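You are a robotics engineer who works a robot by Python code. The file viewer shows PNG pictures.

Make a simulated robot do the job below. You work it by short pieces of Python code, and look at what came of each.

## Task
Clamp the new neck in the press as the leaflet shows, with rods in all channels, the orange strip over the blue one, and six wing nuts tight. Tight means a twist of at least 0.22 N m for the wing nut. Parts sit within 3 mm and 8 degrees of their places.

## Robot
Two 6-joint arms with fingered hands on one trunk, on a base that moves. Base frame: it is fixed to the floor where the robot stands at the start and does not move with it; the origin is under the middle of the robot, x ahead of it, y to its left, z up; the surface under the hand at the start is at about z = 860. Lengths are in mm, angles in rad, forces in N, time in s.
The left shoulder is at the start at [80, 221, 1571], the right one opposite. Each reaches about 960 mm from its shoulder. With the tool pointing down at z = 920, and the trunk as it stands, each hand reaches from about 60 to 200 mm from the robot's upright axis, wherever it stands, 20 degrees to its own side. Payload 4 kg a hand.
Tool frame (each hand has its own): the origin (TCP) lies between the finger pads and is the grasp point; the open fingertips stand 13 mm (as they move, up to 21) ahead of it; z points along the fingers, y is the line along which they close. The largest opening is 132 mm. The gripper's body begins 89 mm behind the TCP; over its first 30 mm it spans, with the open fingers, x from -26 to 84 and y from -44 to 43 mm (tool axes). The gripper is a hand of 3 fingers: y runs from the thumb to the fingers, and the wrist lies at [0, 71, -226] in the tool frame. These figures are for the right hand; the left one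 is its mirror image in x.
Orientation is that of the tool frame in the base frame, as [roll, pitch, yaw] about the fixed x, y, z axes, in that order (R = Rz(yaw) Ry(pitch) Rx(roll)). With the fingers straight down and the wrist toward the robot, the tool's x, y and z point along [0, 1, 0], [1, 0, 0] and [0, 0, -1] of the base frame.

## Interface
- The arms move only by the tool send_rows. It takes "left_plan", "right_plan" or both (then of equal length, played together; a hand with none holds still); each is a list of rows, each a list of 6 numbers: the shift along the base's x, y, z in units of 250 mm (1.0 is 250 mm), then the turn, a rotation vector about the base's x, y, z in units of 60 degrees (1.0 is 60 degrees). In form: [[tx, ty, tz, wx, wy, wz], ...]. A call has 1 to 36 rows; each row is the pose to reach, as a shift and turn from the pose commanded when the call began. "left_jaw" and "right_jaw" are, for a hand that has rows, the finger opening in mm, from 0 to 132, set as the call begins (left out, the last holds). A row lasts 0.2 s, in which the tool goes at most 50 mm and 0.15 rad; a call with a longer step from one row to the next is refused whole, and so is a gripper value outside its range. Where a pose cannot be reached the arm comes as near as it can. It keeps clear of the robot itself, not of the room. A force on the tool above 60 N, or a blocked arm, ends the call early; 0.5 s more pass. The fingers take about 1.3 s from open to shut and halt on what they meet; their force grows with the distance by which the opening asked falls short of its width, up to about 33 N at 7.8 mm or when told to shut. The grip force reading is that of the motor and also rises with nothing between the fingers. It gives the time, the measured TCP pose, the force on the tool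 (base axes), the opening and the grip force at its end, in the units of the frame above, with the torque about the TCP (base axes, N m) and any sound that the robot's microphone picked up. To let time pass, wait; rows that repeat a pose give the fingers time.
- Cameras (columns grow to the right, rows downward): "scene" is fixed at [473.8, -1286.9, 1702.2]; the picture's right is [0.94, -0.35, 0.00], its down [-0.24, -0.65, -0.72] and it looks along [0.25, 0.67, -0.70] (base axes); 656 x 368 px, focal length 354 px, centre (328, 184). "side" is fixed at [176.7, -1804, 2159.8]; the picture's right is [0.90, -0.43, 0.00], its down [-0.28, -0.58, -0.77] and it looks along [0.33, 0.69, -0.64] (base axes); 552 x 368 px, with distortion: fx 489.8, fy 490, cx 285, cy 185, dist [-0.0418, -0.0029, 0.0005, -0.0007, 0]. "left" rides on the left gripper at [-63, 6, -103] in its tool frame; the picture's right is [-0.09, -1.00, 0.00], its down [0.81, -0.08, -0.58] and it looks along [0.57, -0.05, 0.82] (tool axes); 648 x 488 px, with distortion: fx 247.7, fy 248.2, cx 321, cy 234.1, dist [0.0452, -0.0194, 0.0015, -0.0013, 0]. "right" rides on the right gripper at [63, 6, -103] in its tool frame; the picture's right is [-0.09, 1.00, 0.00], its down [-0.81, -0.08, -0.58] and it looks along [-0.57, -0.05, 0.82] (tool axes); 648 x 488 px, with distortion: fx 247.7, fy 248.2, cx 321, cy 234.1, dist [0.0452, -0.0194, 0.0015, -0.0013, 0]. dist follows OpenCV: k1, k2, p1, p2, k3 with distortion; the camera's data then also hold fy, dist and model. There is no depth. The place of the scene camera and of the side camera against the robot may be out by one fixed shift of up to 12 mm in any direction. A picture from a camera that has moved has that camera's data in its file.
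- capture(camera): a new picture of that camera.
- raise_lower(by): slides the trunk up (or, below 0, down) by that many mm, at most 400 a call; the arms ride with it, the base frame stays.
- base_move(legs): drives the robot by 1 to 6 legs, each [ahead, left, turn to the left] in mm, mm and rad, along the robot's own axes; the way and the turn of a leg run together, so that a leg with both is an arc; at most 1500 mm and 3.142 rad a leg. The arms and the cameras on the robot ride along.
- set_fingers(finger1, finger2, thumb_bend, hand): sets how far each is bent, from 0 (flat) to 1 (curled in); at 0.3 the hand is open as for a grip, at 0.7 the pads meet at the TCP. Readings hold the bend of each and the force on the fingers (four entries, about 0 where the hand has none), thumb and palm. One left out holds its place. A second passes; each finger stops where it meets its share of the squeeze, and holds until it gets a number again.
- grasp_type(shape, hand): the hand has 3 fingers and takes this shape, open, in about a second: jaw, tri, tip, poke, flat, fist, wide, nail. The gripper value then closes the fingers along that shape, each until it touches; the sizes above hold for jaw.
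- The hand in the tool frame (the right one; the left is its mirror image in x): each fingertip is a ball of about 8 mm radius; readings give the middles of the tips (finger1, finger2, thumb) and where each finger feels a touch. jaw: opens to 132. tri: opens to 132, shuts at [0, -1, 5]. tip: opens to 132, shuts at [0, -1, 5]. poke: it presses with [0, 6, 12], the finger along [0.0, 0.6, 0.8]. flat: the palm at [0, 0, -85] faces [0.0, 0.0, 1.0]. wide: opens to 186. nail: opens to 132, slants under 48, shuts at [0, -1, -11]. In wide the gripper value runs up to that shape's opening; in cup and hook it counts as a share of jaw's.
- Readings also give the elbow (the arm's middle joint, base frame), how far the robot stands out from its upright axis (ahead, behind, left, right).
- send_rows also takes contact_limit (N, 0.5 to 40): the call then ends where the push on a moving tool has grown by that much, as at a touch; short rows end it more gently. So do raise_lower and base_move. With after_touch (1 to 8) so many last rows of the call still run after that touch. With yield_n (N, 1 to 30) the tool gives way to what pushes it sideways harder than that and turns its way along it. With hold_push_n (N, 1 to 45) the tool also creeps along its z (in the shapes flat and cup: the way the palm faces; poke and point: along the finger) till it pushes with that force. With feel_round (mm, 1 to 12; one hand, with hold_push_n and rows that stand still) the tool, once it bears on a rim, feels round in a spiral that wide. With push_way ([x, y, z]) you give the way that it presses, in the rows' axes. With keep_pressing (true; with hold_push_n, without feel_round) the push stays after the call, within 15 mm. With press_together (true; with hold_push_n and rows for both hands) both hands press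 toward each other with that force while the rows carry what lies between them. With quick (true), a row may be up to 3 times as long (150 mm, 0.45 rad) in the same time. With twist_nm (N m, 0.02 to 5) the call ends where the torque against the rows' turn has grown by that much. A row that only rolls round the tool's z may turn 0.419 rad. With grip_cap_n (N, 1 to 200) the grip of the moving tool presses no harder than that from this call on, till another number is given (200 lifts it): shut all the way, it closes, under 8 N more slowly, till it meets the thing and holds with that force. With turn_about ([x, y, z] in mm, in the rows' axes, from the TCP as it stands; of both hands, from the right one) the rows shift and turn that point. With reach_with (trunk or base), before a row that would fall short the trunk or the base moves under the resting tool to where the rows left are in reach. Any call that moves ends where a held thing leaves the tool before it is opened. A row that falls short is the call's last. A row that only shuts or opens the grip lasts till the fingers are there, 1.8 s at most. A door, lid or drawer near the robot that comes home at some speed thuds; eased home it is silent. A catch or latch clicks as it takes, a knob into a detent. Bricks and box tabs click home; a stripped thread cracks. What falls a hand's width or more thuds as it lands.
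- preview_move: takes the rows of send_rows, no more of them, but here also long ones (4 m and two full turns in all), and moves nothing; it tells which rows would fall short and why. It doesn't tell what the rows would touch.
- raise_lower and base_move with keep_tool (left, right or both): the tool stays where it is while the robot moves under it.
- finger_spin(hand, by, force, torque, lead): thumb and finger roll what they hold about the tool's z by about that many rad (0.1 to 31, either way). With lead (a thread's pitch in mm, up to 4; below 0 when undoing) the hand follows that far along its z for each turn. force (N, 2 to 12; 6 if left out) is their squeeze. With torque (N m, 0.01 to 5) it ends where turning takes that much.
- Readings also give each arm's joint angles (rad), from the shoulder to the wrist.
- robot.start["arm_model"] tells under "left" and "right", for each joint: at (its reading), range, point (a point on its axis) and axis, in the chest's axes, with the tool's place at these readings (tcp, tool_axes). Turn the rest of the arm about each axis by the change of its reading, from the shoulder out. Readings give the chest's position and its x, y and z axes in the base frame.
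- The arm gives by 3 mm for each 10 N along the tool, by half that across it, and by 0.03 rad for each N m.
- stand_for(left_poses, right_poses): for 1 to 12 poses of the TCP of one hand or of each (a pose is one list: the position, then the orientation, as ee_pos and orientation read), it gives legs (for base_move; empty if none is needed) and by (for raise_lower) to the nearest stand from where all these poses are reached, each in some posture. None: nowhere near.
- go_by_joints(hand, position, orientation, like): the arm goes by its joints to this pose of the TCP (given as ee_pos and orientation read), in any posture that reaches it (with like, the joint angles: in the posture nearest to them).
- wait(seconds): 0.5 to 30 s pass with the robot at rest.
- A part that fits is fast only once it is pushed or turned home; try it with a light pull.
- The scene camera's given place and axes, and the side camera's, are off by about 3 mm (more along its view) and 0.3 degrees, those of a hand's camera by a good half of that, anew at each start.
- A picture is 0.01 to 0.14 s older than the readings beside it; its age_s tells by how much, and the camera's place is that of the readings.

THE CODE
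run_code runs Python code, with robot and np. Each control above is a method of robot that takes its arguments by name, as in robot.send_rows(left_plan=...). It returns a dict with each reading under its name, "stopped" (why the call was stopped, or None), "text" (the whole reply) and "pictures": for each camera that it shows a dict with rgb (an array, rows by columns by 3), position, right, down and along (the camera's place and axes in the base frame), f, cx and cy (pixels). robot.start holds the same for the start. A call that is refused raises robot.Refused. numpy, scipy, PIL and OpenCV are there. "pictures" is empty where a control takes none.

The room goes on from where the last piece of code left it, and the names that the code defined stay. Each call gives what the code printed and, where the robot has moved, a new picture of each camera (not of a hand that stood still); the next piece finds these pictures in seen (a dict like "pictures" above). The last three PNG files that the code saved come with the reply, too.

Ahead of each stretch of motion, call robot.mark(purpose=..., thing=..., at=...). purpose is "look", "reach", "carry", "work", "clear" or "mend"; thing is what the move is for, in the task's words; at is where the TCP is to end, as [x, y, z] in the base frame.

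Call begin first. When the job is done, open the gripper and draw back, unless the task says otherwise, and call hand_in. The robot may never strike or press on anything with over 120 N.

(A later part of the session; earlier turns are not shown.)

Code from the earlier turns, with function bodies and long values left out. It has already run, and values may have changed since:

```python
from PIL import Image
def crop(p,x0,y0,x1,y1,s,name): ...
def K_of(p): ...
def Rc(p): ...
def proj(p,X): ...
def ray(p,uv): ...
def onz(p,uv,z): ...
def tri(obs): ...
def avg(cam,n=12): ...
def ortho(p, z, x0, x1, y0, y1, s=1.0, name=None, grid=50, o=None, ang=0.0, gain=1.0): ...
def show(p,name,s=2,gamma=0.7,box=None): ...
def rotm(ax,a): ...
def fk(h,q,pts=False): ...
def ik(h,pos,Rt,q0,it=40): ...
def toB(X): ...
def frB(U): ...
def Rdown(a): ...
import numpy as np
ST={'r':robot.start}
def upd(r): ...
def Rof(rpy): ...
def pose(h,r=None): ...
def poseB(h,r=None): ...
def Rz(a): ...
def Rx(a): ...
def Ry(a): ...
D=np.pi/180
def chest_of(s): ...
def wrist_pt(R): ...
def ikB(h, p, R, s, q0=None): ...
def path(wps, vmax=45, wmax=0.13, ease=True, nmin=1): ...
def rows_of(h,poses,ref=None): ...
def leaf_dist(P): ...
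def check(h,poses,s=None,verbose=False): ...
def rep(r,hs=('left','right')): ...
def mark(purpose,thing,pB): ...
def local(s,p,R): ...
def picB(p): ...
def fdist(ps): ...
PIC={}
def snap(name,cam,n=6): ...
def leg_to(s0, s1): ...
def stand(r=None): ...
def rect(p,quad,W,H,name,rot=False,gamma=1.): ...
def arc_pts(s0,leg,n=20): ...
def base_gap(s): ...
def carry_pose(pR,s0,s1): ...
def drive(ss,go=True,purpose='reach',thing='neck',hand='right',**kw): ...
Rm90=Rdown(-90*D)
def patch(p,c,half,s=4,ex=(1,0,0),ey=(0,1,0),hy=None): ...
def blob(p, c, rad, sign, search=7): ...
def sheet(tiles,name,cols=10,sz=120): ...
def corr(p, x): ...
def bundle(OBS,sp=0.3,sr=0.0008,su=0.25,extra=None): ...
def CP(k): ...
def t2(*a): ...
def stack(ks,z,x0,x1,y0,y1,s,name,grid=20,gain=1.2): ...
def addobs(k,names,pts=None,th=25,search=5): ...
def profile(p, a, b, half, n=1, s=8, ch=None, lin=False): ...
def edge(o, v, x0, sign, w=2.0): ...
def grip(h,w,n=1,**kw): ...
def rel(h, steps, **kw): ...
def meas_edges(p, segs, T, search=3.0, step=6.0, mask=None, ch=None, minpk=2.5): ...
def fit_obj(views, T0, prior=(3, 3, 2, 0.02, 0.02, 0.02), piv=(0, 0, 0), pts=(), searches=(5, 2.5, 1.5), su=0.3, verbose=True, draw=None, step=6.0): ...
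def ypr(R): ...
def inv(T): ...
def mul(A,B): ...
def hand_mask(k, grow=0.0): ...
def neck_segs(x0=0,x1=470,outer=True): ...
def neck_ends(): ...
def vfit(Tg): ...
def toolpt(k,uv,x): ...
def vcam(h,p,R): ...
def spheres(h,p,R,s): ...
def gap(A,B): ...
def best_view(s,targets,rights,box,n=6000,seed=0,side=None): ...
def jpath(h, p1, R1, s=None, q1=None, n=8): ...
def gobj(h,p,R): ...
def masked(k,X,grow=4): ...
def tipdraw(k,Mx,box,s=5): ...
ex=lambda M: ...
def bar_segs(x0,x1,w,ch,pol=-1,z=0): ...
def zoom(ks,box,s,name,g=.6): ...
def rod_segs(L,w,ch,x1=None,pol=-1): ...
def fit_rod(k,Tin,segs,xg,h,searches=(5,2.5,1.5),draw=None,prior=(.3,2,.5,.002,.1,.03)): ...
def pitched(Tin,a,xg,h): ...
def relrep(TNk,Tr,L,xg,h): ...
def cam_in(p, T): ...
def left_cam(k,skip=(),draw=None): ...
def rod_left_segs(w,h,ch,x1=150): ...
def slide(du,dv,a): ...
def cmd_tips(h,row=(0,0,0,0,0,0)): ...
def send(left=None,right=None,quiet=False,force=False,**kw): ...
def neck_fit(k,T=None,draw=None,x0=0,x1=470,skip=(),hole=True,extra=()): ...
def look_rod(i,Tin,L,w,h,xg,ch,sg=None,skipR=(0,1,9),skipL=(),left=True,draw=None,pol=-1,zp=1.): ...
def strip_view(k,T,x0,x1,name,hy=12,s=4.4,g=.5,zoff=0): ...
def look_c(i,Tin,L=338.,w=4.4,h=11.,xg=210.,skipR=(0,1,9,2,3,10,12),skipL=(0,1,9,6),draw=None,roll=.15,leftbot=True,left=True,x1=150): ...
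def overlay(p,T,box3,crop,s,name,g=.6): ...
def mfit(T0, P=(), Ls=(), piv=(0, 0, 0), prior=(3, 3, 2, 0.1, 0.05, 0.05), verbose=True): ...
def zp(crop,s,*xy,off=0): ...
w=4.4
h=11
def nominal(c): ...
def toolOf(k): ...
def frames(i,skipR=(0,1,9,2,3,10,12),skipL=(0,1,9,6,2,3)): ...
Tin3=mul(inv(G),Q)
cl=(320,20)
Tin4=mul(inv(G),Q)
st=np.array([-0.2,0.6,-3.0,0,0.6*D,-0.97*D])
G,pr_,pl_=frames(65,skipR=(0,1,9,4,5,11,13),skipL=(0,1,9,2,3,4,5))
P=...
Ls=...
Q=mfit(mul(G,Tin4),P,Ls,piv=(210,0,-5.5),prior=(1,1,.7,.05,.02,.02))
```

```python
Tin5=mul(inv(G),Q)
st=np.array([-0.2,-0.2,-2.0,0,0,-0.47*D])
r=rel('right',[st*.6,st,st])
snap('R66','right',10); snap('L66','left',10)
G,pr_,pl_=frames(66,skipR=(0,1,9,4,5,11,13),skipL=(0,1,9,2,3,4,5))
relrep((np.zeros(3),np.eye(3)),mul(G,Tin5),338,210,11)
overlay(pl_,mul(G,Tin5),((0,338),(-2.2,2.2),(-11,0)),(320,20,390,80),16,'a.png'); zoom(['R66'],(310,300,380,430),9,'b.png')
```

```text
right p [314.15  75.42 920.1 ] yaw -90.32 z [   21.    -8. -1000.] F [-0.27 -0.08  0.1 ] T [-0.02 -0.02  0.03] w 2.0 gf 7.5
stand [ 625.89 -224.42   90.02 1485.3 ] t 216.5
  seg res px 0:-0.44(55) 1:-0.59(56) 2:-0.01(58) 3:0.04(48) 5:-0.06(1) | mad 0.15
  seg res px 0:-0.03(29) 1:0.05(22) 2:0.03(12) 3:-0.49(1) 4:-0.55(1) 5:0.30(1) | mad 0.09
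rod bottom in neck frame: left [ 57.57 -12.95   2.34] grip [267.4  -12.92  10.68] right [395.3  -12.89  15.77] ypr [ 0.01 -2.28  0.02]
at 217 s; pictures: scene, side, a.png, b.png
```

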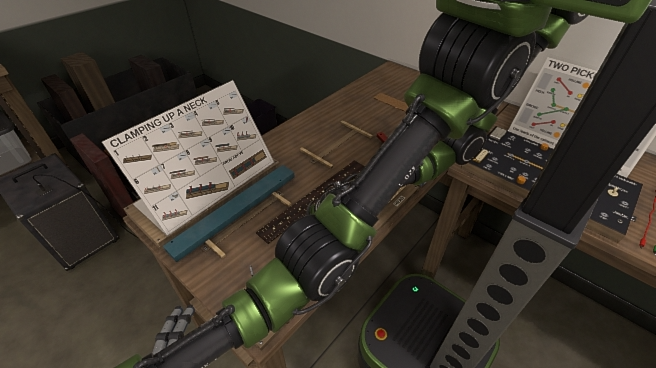

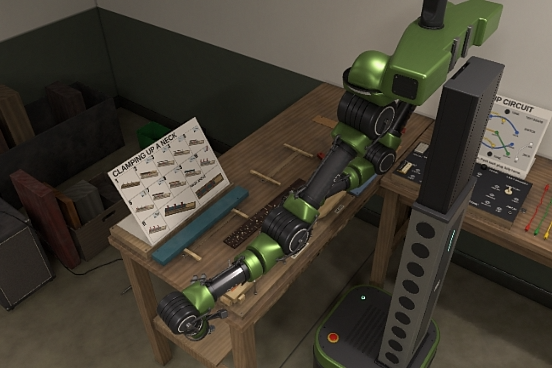

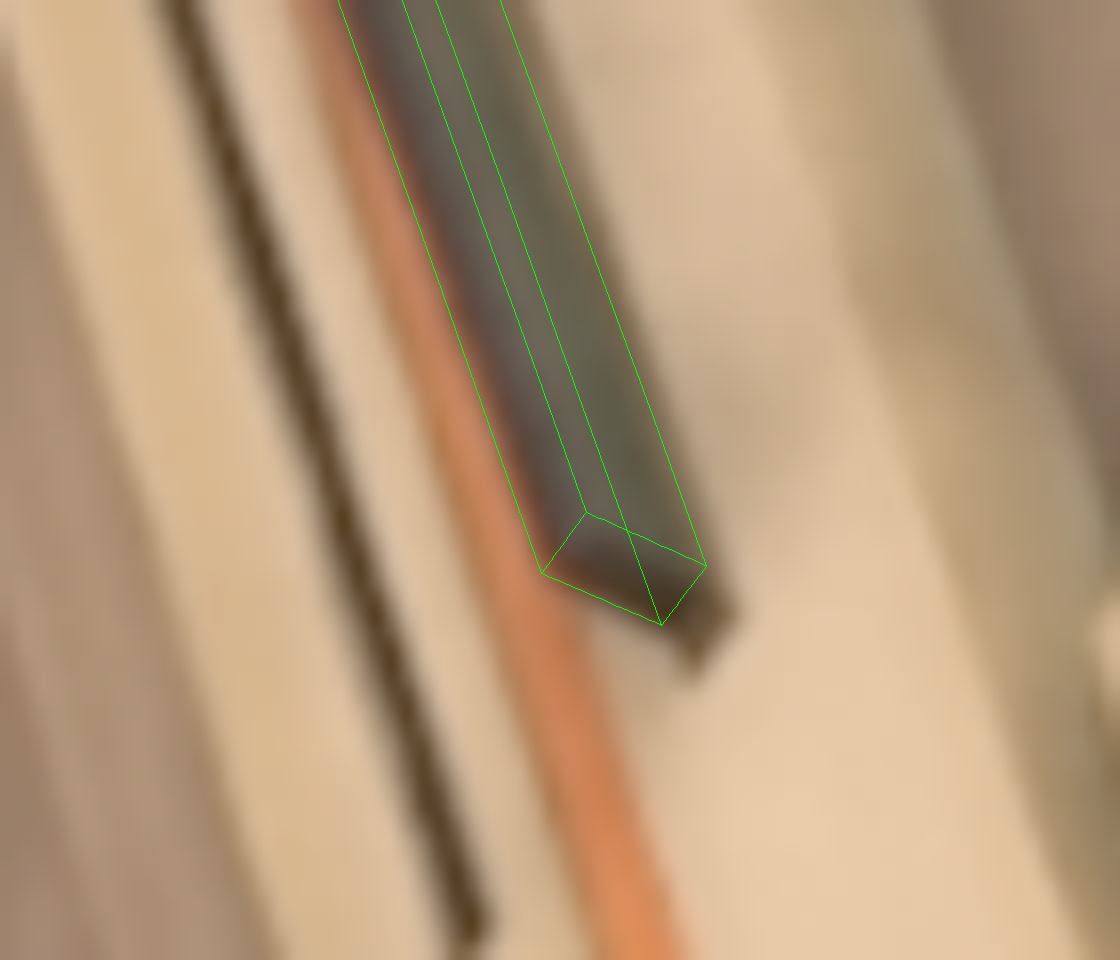

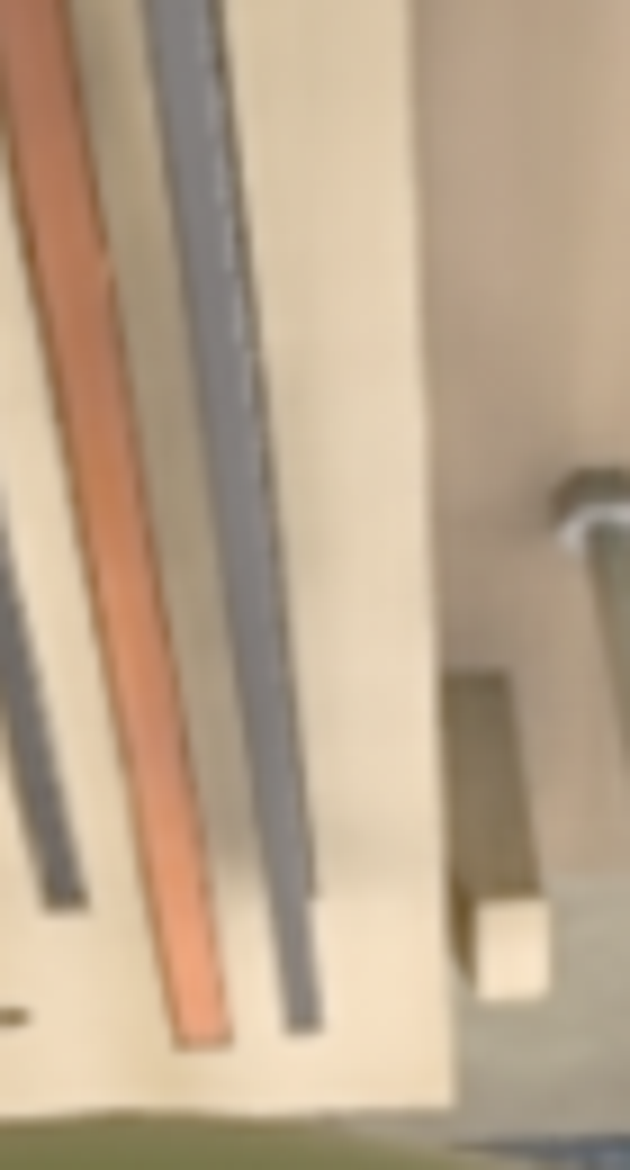

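```python
r=rel('right',[[-0.2,0.45,-1],[-0.2,0.45,-3.5],[-0.2,0.45,-6.5],[-0.2,0.45,-6.5]],contact_limit=4)
snap('R67','right',10); snap('L67','left',10)
zoom(['L67'],(320,20,390,80),16,'a.png'); zoom(['R66','R67'],(310,300,380,430),9,'b.png')
```

```text
right p [314.69  77.06 913.9 ] yaw -90.32 z [   21.    -8. -1000.] F [ 0.31 -0.28 -0.4 ] T [ 0.01 -0.04  0.01] w 2.0 gf 6.4
stand [ 625.98 -224.47   90.02 1485.3 ] t 217.6
at 218 s; pictures: scene, right, side, a.png, b.png
```

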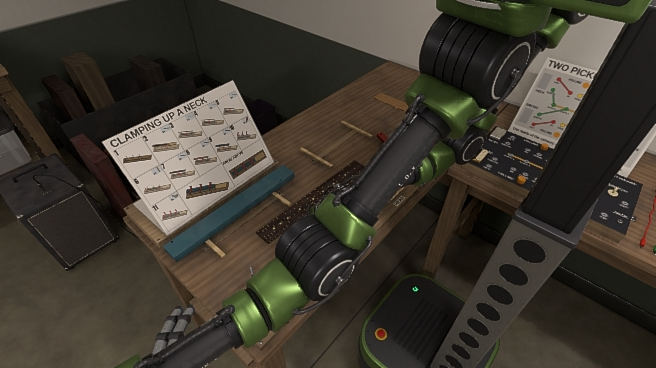

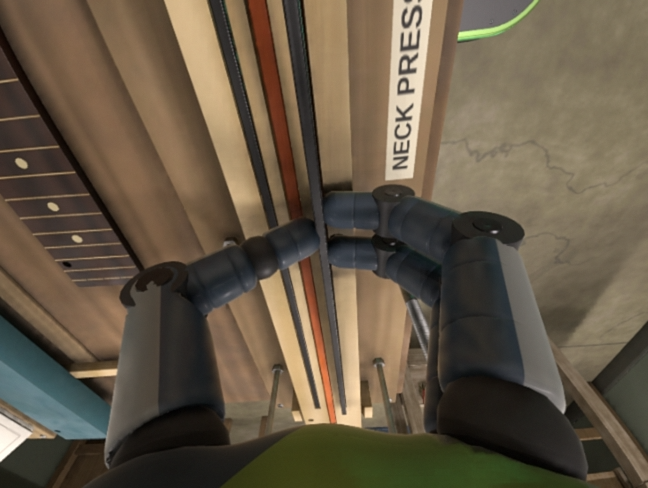

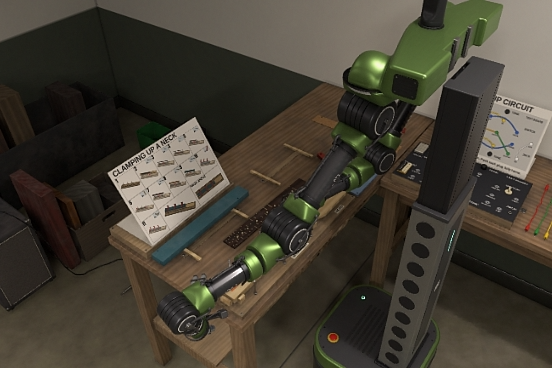

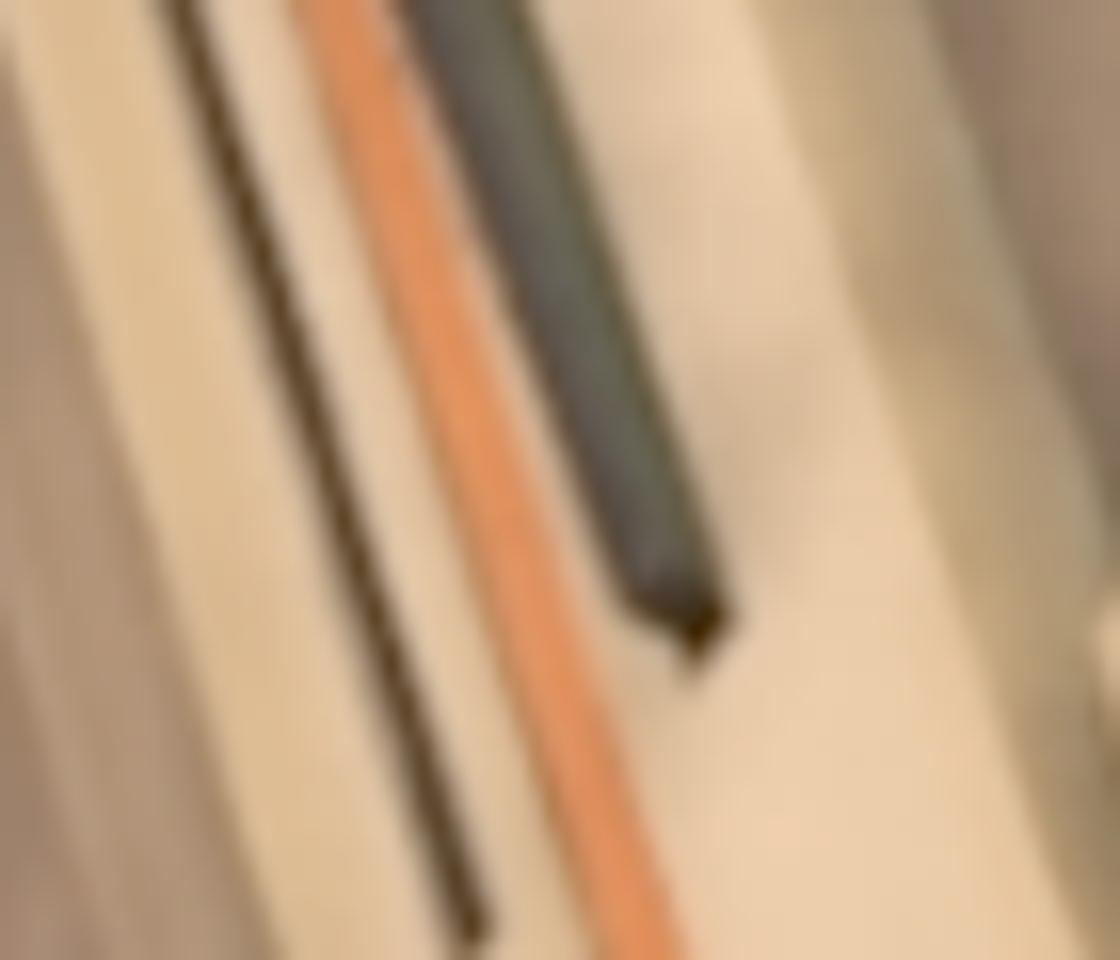

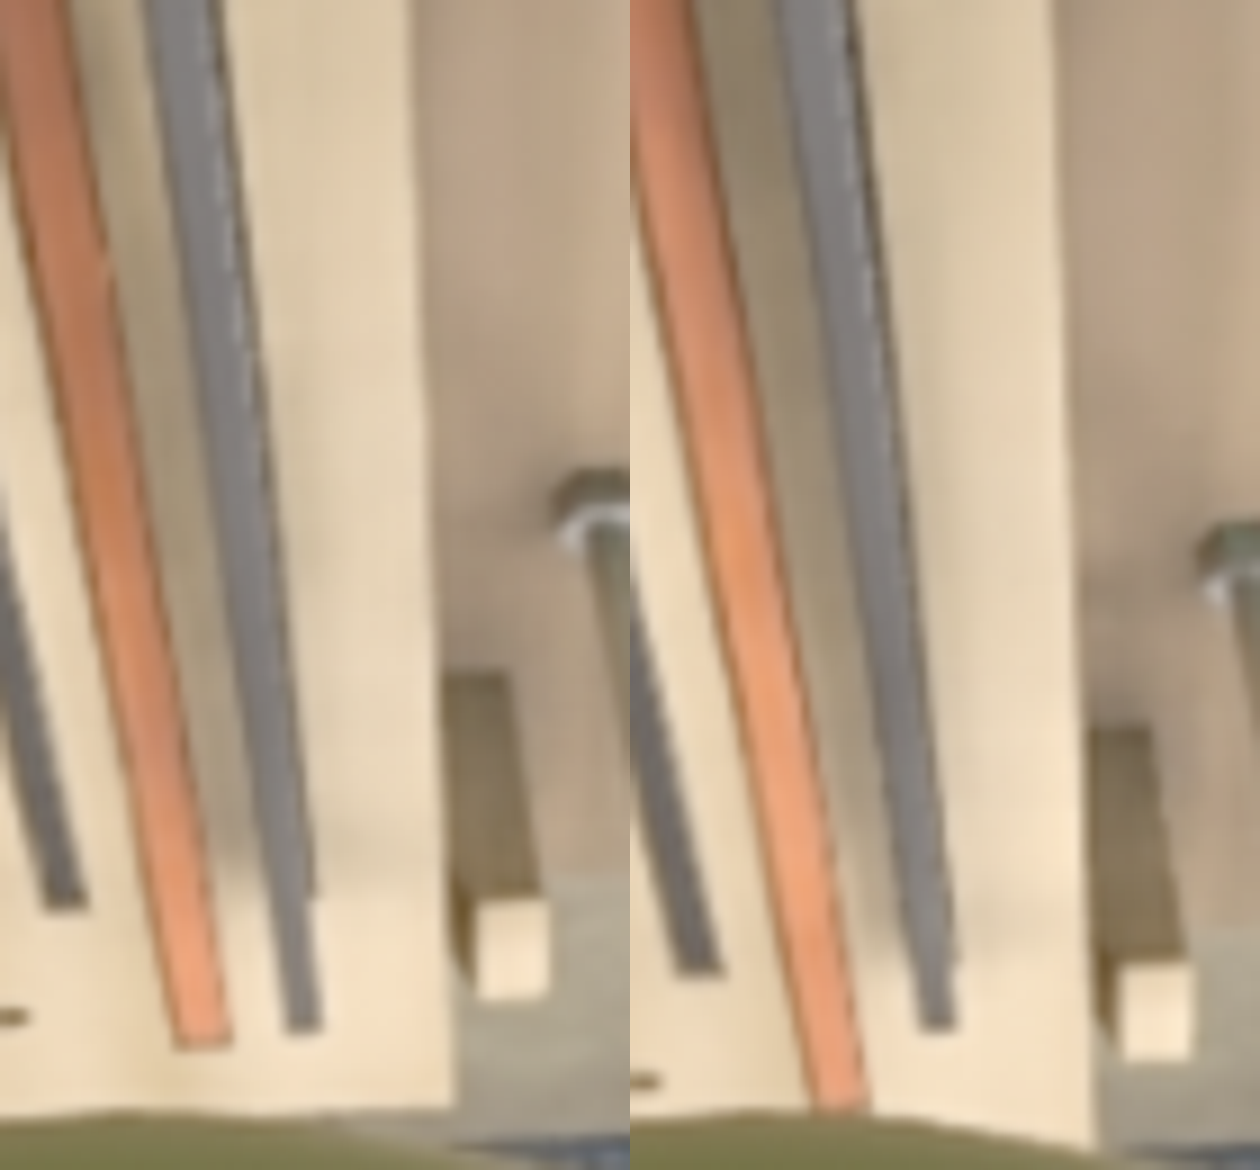

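```python
r=rel('right',[[-0.6,0,-1.5],[-1.4,0,-3],[-2.2,0,-4.2],[-2.8,0,-4.4],[-2.8,0,-4.4]]); print(r['stopped'],r['right_touch'])
r=grip('right',14,n=3)
snap('R68','right',10); snap('L68','left',10)
zoom(['R68'],(200,0,400,200),5,'b.png');zoom(['L68'],(300,0,390,90),9,'c.png')
```

```text
right p [312.35  76.5  909.  ] yaw -90.32 z [   21.    -8. -1000.] F [ 0.89 -0.25 -0.2 ] T [ 0.    0.01 -0.01] w 2.0 gf 7.5
stand [ 625.98 -224.47   90.02 1485.3 ] t 218.8
None [[11.5, 1.5, -12.3], [-12.3, 2.3, -12.2], [-0.2, -3.0, -12.0]]
right p [311.08  77.52 908.2 ] yaw -90.32 z [   21.    -8. -1000.] F [-0.45  0.01  0.3 ] T [-0.01 -0.02  0.03] w 13.1 gf 0.1
stand [ 625.89 -224.42   90.02 1485.3 ] t 220.4
  tips [[12.4, 15.1, -10.8], [-12.0, 14.9, -11.2], [0.2, -16.4, -12.2]] ff [0.0, 0.0, 0.0, 0.1, 0.0, 0.1] touch None
at 220 s; pictures: scene, right, side, b.png, c.png
```

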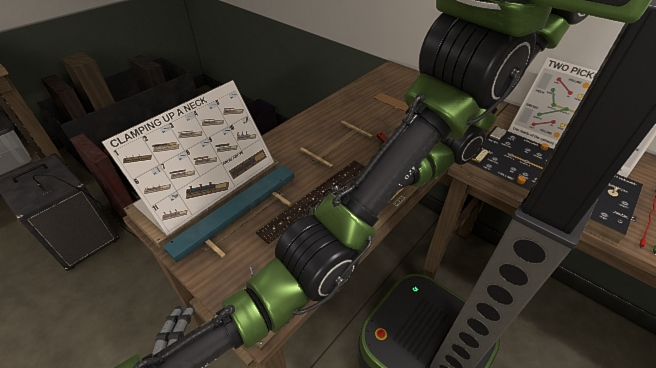

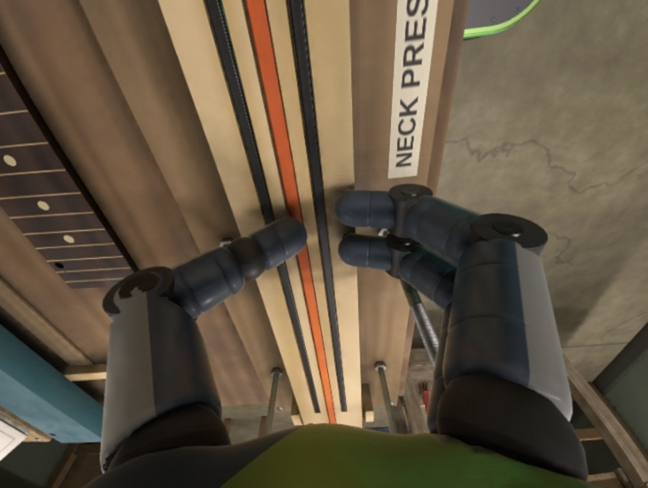

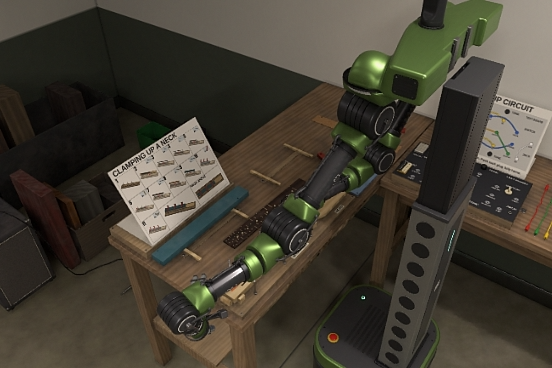

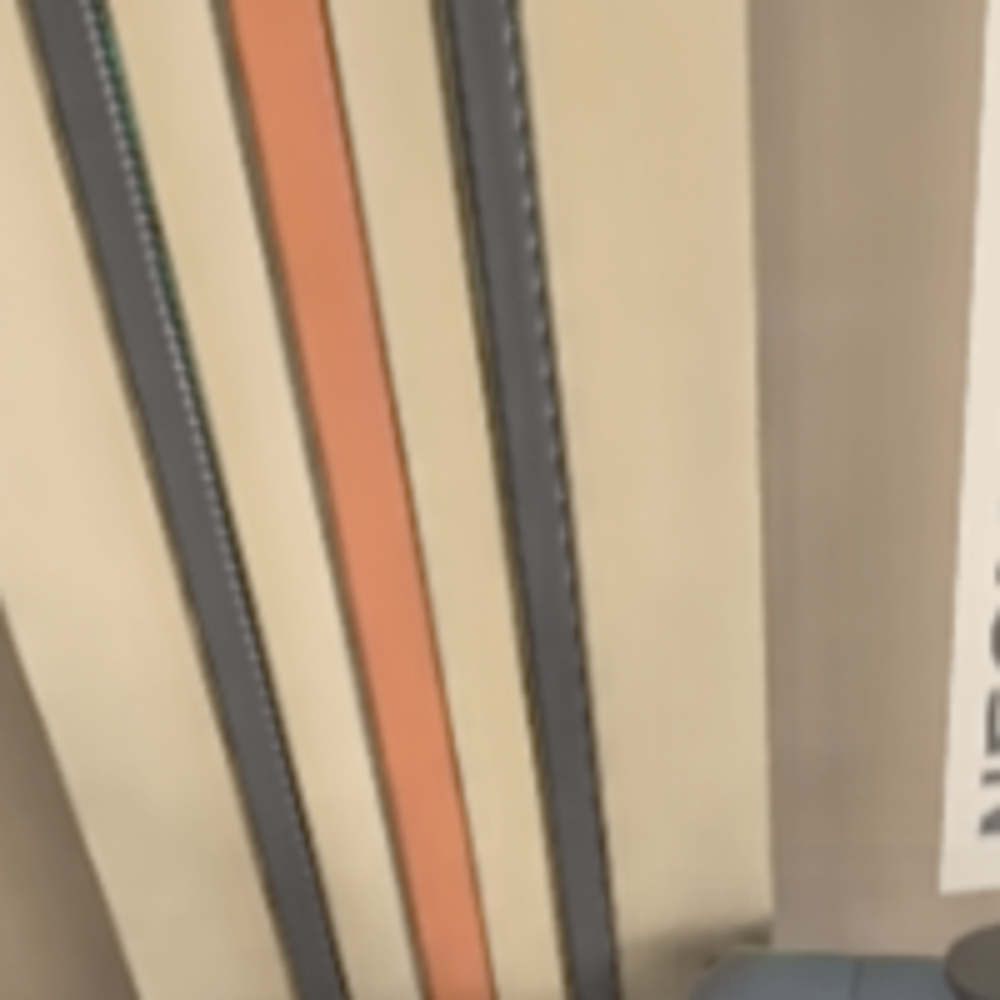

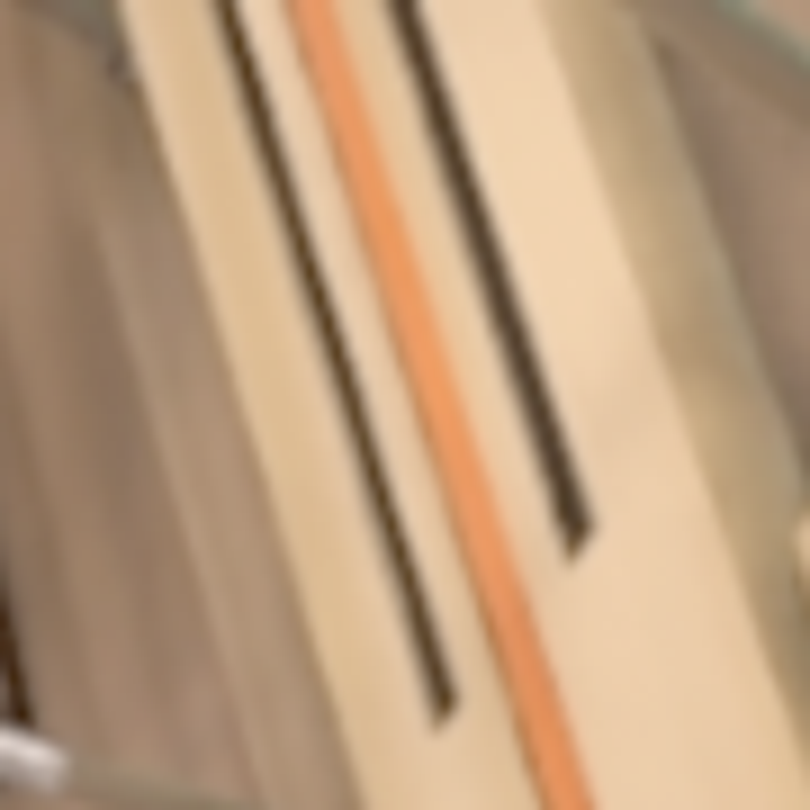

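```python
X=np.array([[900,63,890],[900,120,890],[800,90,890]])
for k in PIC:
    if k[0] in 'RL' and 'st' in PIC[k]:
        p=CP(k); uv=proj(p,X); ok=(uv[:,0]>0)&(uv[:,0]<648)&(uv[:,1]>0)&(uv[:,1]<425)
        if ok.any() and np.linalg.norm(p['position']-X[0])<600: print(k,np.round(p['position']),ok.astype(int),np.round(uv).tolist())
print([k for k in robot.start.keys()])
X=np.array([[255,540,1020.]])
for k in PIC:
    if k[0] in 'RL' and 'st' in PIC[k]:
        p=CP(k); uv=proj(p,X); ok=(uv[:,0]>100)&(uv[:,0]<548)&(uv[:,1]>50)&(uv[:,1]<425)
        if ok.any(): print('leaf',k,np.round(p['position']),np.round(uv).tolist())
```

```text
R14 [ 997.  261. 1147.] [1 1 1] [[523.0, 152.0], [465.0, 157.0], [470.0, 234.0]]
R40 [ 815.  199. 1009.] [0 0 1] [[-1000.0, -1000.0], [-1000.0, -1000.0], [587.0, 84.0]]
R41 [ 815.  216. 1036.] [0 0 1] [[-1000.0, -1000.0], [-1000.0, -1000.0], [566.0, 97.0]]
R42 [ 815.  216. 1036.] [0 0 1] [[-1000.0, -1000.0], [-1000.0, -1000.0], [566.0, 97.0]]
R52 [1026.  113. 1064.] [0 1 0] [[582.0, -22.0], [521.0, 102.0], [691.0, 78.0]]
R55 [1038.  104. 1000.] [0 1 0] [[-1000.0, -1000.0], [641.0, 155.0], [-1000.0, -1000.0]]
['stopped', 'text', 'clock', 'left_ee_pos', 'left_orientation', 'left_force', 'left_torque', 'left_width', 'left_finger_force', 'left_shape', 'left_bend', 'left_finger forces', 'left_fingertips', 'left_joint angles', 'left_elbow', 'right_ee_pos', 'right_orientation', 'right_force', 'right_torque', 'right_width', 'right_finger_force', 'right_shape', 'right_bend', 'right_finger forces', 'right_fingertips', 'right_joint angles', 'right_elbow', 'trunk travel left (down, up)', 'robot x, y, heading', 'stands out', 'chest position', 'chest axes', 'pictures', 'arm_model']
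leaf R1 [ 555.  508. 1390.] [[544.0, 321.0]]
leaf R2 [  78.  504. 1390.] [[265.0, 128.0]]
leaf L2 [ 166.  992. 1340.] [[168.0, 213.0]]
leaf L3 [ -44.  302. 1340.] [[404.0, 164.0]]
leaf R4 [ 792.  475. 1391.] [[114.0, 277.0]]
leaf L4 [ 319.  328. 1341.] [[382.0, 86.0]]
leaf L5 [ 297.  187. 1101.] [[427.0, 294.0]]
leaf L9 [-163.  -11. 1209.] [[226.0, 314.0]]
leaf L10 [-158.  -12. 1209.] [[228.0, 314.0]]
leaf L11 [-159.  -12. 1209.] [[227.0, 314.0]]
leaf L12 [-159.  -12. 1209.] [[227.0, 314.0]]
leaf L13 [-159.  -13. 1209.] [[228.0, 314.0]]
leaf L14 [ 387.  158. 1208.] [[458.0, 219.0]]
leaf L15 [-116.  -52. 1118.] [[183.0, 159.0]]
leaf L22 [-116.  -52. 1118.] [[183.0, 159.0]]
leaf L23 [-116.  -52. 1118.] [[183.0, 159.0]]
leaf L24 [-116.  -52. 1118.] [[183.0, 159.0]]
leaf L25 [-116.  -52. 1118.] [[183.0, 159.0]]
leaf L26 [-116.  -52. 1118.] [[183.0, 159.0]]
leaf L27 [-116.  -52. 1118.] [[183.0, 159.0]]
leaf L47 [-116.  -51. 1117.] [[182.0, 158.0]]
leaf L48 [-116.  -51. 1117.] [[182.0, 158.0]]
leaf L49 [-116.  -51. 1116.] [[182.0, 158.0]]
leaf L50 [-116.  -51. 1117.] [[182.0, 158.0]]
leaf L51 [-116.  -51. 1117.] [[182.0, 158.0]]
leaf L56 [-116.  -50. 1117.] [[182.0, 158.0]]
leaf L57 [-116.  -50. 1117.] [[182.0, 158.0]]
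leaf L58 [-116.  -50. 1117.] [[182.0, 158.0]]
leaf L59 [-116.  -50. 1117.] [[182.0, 158.0]]
leaf L60 [-116.  -50. 1117.] [[182.0, 158.0]]
leaf L61 [-116.  -50. 1117.] [[182.0, 158.0]]
leaf L64 [-116.  -50. 1117.] [[182.0, 158.0]]
leaf L65 [-116.  -50. 1117.] [[182.0, 158.0]]
leaf L66 [-116.  -50. 1117.] [[182.0, 158.0]]
leaf L67 [-116.  -50. 1117.] [[182.0, 158.0]]
leaf L68 [-116.  -50. 1117.] [[182.0, 158.0]]
at 220 s; pictures: none, as the robot has not moved
```

```python
zoom(['R14'],(410,100,580,300),6,'a.png',g=.7)
zoom(['R52'],(480,0,648,150),7,'b.png',g=.7)
show(PIC['L5'],'c.png',2.2)
```

```text
at 220 s; pictures: a.png, b.png, c.png
```

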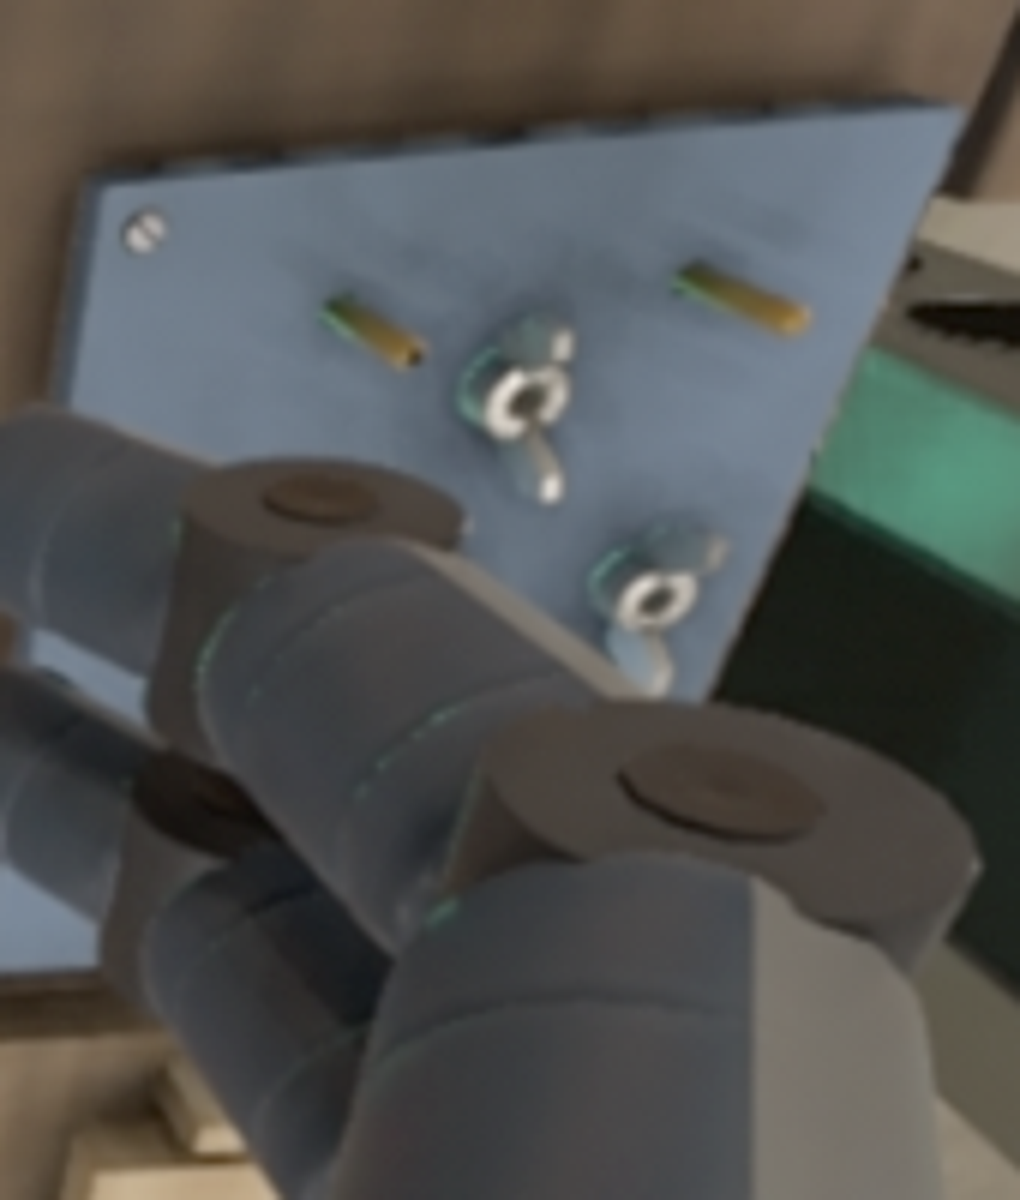

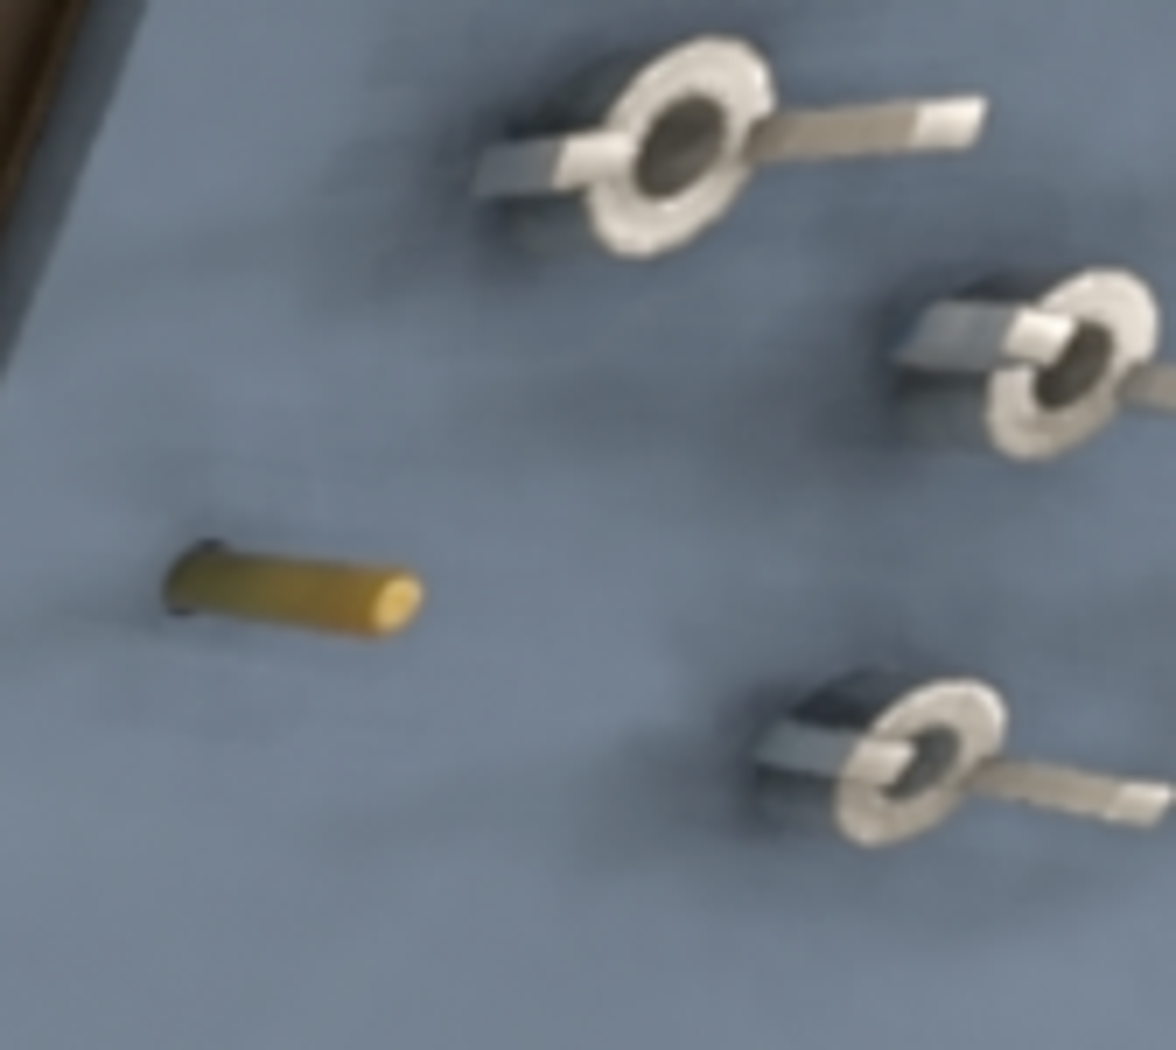

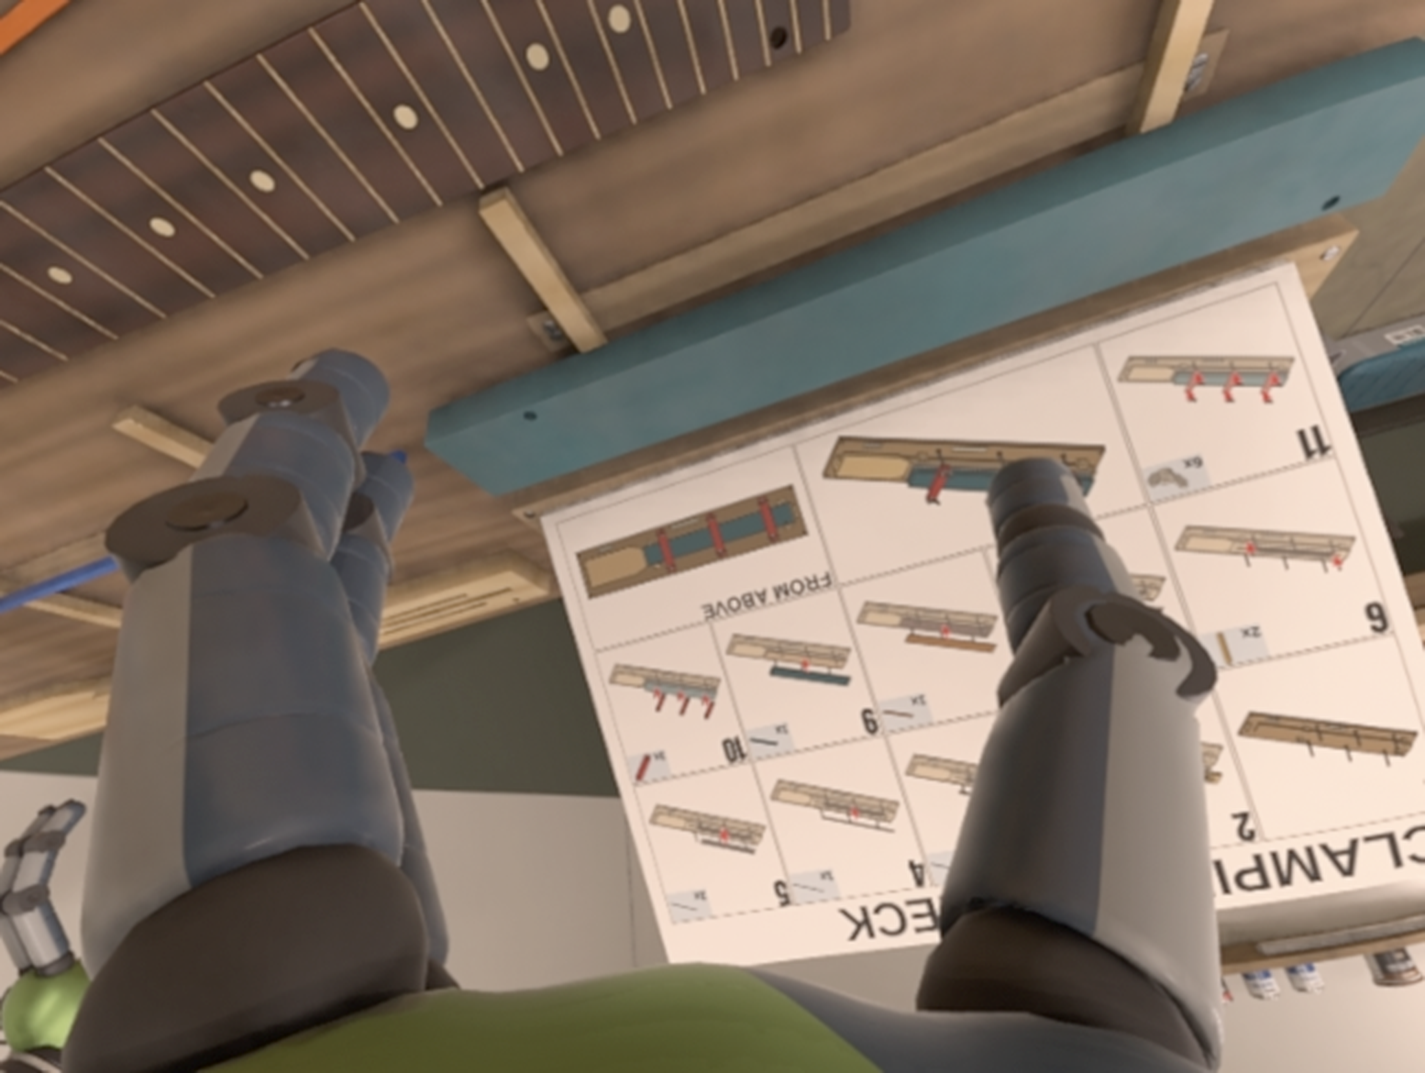

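```python
a,b=CP('R14'),CP('R52'); ca,cb=(410,100),(480,0)
print('pinA top',tri([(a,zp(ca,6,413,353)),(b,zp(cb,7,398,603))]))
print('pinA base',tri([(a,zp(ca,6,337,312)),(b,zp(cb,7,194,578))]))
print('screw',tri([(a,zp(ca,6,145,232)),(b,np.array([457.5,138.7]))]))
print('nut1 ring',tri([(a,zp(ca,6,528,400)),(b,zp(cb,7,680,146))]))
print('nut1 wingR',tri([(a,zp(ca,6,562,343)),(b,zp(cb,7,595,160))]))
print('nut1 wingL',tri([(a,zp(ca,6,548,487)),(b,zp(cb,7,950,122))]))
for nm,uv,z in (('pinB top',zp(ca,6,795,320),905),('pinB base',zp(ca,6,690,278),881)): print(nm,onz(a,uv,z))
print(onz(b,zp(cb,7,350,565),902),onz(b,zp(cb,7,345,633),902))
ims=[]
for k,z in (('R14',891),('R52',891),('R41',891)):
    ortho(CP(k),z,740,940,0,170,3.2,'t.tmp.bmp',20,gain=1.5); ims.append(np.array(Image.open('t.tmp.bmp')))
Image.fromarray(np.concatenate([np.concatenate(ims[:2],1),np.concatenate([ims[2],ims[2]*0],1)],0)).save('a.png')
```

```text
pinA top (array([900.9 , 110.58, 897.08]), [0.38, 0.38])
pinA base (array([900.04, 110.37, 869.76]), [1.12, 1.12])
screw (array([917.95, 148.12, 871.76]), [0.96, 0.96])
nut1 ring (array([883.44,  77.01, 879.17]), [0.58, 0.58])
nut1 wingR (array([897.04,  80.81, 888.59]), [0.33, 0.33])
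nut1 wingL (array([869.5 ,  73.54, 887.47]), [0.18, 0.18])
pinB top [903.64  56.78 905.  ]
pinB base [903.43  57.37 881.  ]
[910.3  108.88 902.  ] [907.93 113.26 902.  ]
at 220 s; pictures: a.png
```

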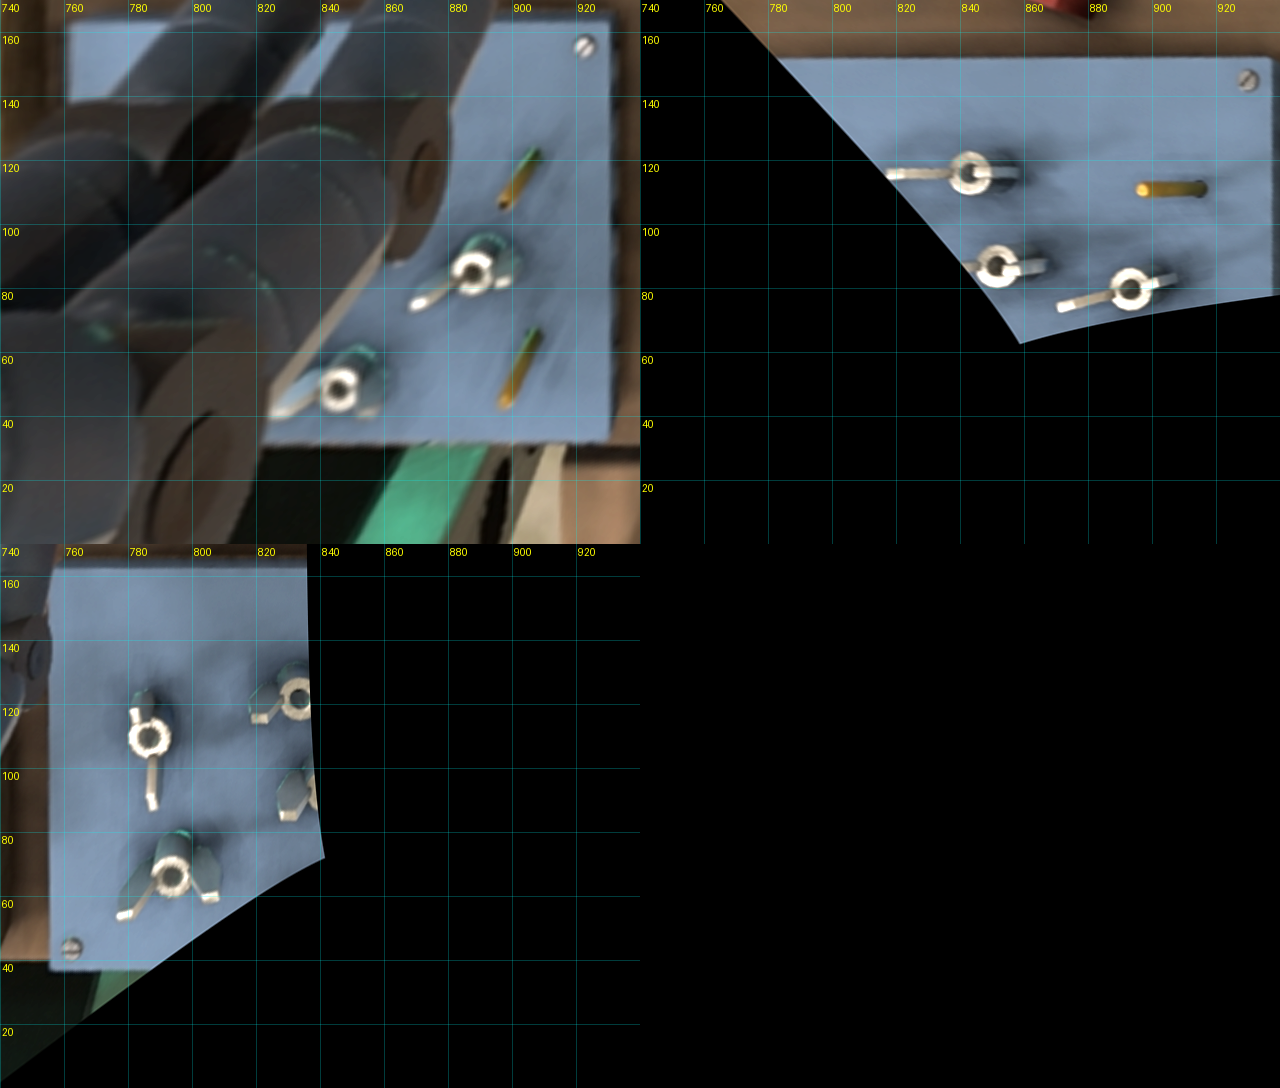

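```python
def scan(s,items):
    for nm,p,azs in items:
        o=[]
        for az in azs:
            q,m,sl,pts=ikB('right',np.array(p,float),Rdown(az*D),np.array(s,float))
            o.append('%d: m%.2f s%.0f j7 %.2f'%(az,m,sl,q[6]) if q is not None else '%d: -'%az)
        print('  ',nm,o)
items=[('pinA',(900,105,896),(160,180,195)),('pinB',(900,44,896),(180,195)),('h1',(80,112,925),(250,270,290)),('h2',(452,66,925),(185,195,205,290,300)),
('fb',(512,252,858),(268,)),('fbpl',(312,90,908),(270,)),('cork',(1143,225,858),(180,)),('caul',(290,392,892),(270,))]
for s in ([430,-225,90,1486],[400,-200,90,1460],[430,-180,90,1460]):
    print(s); 
    try: scan(s,items)
    except Exception as e: print('ERR',e)
    pl,Rl=poseB('left'); print('  left',[np.round(x,2) for x in ikB('left',pl,Rl,np.array(s,float))[:3]])
print(ST['r']['left_joint angles'],ST['r']['trunk travel left (down, up)'])
```

```text
[430, -225, 90, 1486]
   pinA ['160: m0.48 s227 j7 -1.85', '180: m0.66 s242 j7 -2.16', '195: m0.57 s251 j7 -2.43']
   pinB ['180: m0.56 s271 j7 -2.26', '195: m0.43 s278 j7 -2.58']
   h1 ['250: m0.54 s12 j7 -1.42', '270: m0.61 s33 j7 -1.77', '290: m0.63 s52 j7 -2.12']
   h2 ['185: m-0.25 s244 j7 -1.02', '195: m-0.17 s250 j7 -1.17', '205: m-0.07 s257 j7 -1.30', '290: m0.40 s315 j7 -2.57', '300: m0.20 s318 j7 -2.81']
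   fb ['268: m0.40 s182 j7 -2.61']
   fbpl ['270: m0.58 s205 j7 -2.03']
   cork ['180: m0.74 s28 j7 -2.15']
   caul ['270: m0.70 s25 j7 -2.25']
  left [array([ 1.31,  0.21,  0.  ,  1.74,  0.18, -2.29, -2.04]), np.float64(-0.28), np.float64(200.99)]
[400, -200, 90, 1460]
   pinA ['160: m0.49 s248 j7 -1.99', '180: m0.59 s262 j7 -2.31', '195: m0.41 s270 j7 -2.60']
   pinB ['180: m0.50 s289 j7 -2.44', '195: m0.24 s294 j7 -2.76']
   h1 ['250: m0.37 s56 j7 -1.55', '270: m0.55 s78 j7 -1.86', '290: m0.61 s97 j7 -2.19']
   h2 ['185: m-0.31 s290 j7 -1.07', '195: m-0.22 s296 j7 -1.21', '205: m-0.13 s303 j7 -1.34', '290: m0.26 s358 j7 -2.58', '300: m0.18 s361 j7 -2.83']
   fb ['268: m0.31 s225 j7 -2.69']
   fbpl ['270: m0.50 s250 j7 -2.06']
   cork ['180: m0.72 s37 j7 -2.28']
   caul ['270: m0.62 s71 j7 -2.38']
  left [array([ 1.35,  0.15,  0.  ,  1.91,  0.19, -2.39, -2.07]), np.float64(-0.39), np.float64(244.44)]
[430, -180, 90, 1460]
   pinA ['160: m0.48 s271 j7 -1.96', '180: m0.51 s285 j7 -2.27', '195: m0.44 s292 j7 -2.56']
   pinB ['180: m0.42 s310 j7 -2.42', '195: m0.25 s315 j7 -2.75']
   h1 ['250: m0.39 s35 j7 -1.47', '270: m0.54 s57 j7 -1.79', '290: m0.56 s77 j7 -2.12']
   h2 ['185: m-0.37 s280 j7 -0.95', '195: m-0.29 s286 j7 -1.10', '205: m-0.20 s292 j7 -1.24', '290: m0.29 s352 j7 -2.42', '300: m0.27 s355 j7 -2.64']
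   fb ['268: m0.43 s229 j7 -2.57']
   fbpl ['270: m0.45 s236 j7 -1.99']
   cork ['180: m0.68 s67 j7 -2.33']
   caul ['270: m0.69 s68 j7 -2.31']
  left [array([ 1.41,  0.21,  0.  ,  1.83,  0.15, -2.38, -2.15]), np.float64(-0.38), np.float64(222.07)]
[1.398, 0.798, 0.0, 0.812, 0.124, -1.955, -2.208] [-739.0, 101.0]
at 220 s; pictures: none, as the robot has not moved
```

```python
scan(stand(),[('pinA',(900,105,896),(180,190,200)),('pinB',(900,44,896),(180,195,210)),('h2',(456,72,925),(300,312,318))])
p,R=poseB('right')
RA=Rdown(190*D); pinA=np.array([900.5,110.5,897.]); gA=pinA-RA@np.array([-6,-0.5,0]); gA[2]=896.5
wps=[(p,R),([313,77.5,945],Rm90),([328,79,990],Rm90),([420,84,1008],Rdown(-92*D)),([620,95,1008],Rdown(-112*D)),([820,103,975],Rdown(-155*D)),(gA+[-4,0,55],RA),(gA+[0,0,28],RA)]
wps=[(np.array(a,float),b) for a,b in wps]
ps=path(wps,vmax=46,wmax=0.13); print(len(ps)); check('right',ps)
```

```text
pinA ['180: m0.31 s278 j7 -1.60', '190: m0.43 s285 j7 -1.72', '200: m0.49 s291 j7 -1.86']
   pinB ['180: m0.34 s309 j7 -1.54', '195: m0.40 s318 j7 -1.73', '210: m0.37 s325 j7 -1.95']
   h2 ['300: m0.52 s209 j7 -2.48', '312: m0.28 s214 j7 -2.72', '318: m0.15 s216 j7 -2.85']
19
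right 19 rows: joint margin 0.17, stretch left 72, leaflet gap 278, arm lowest z 1039, max dq 0.18
at 220 s; pictures: none, as the robot has not moved
```

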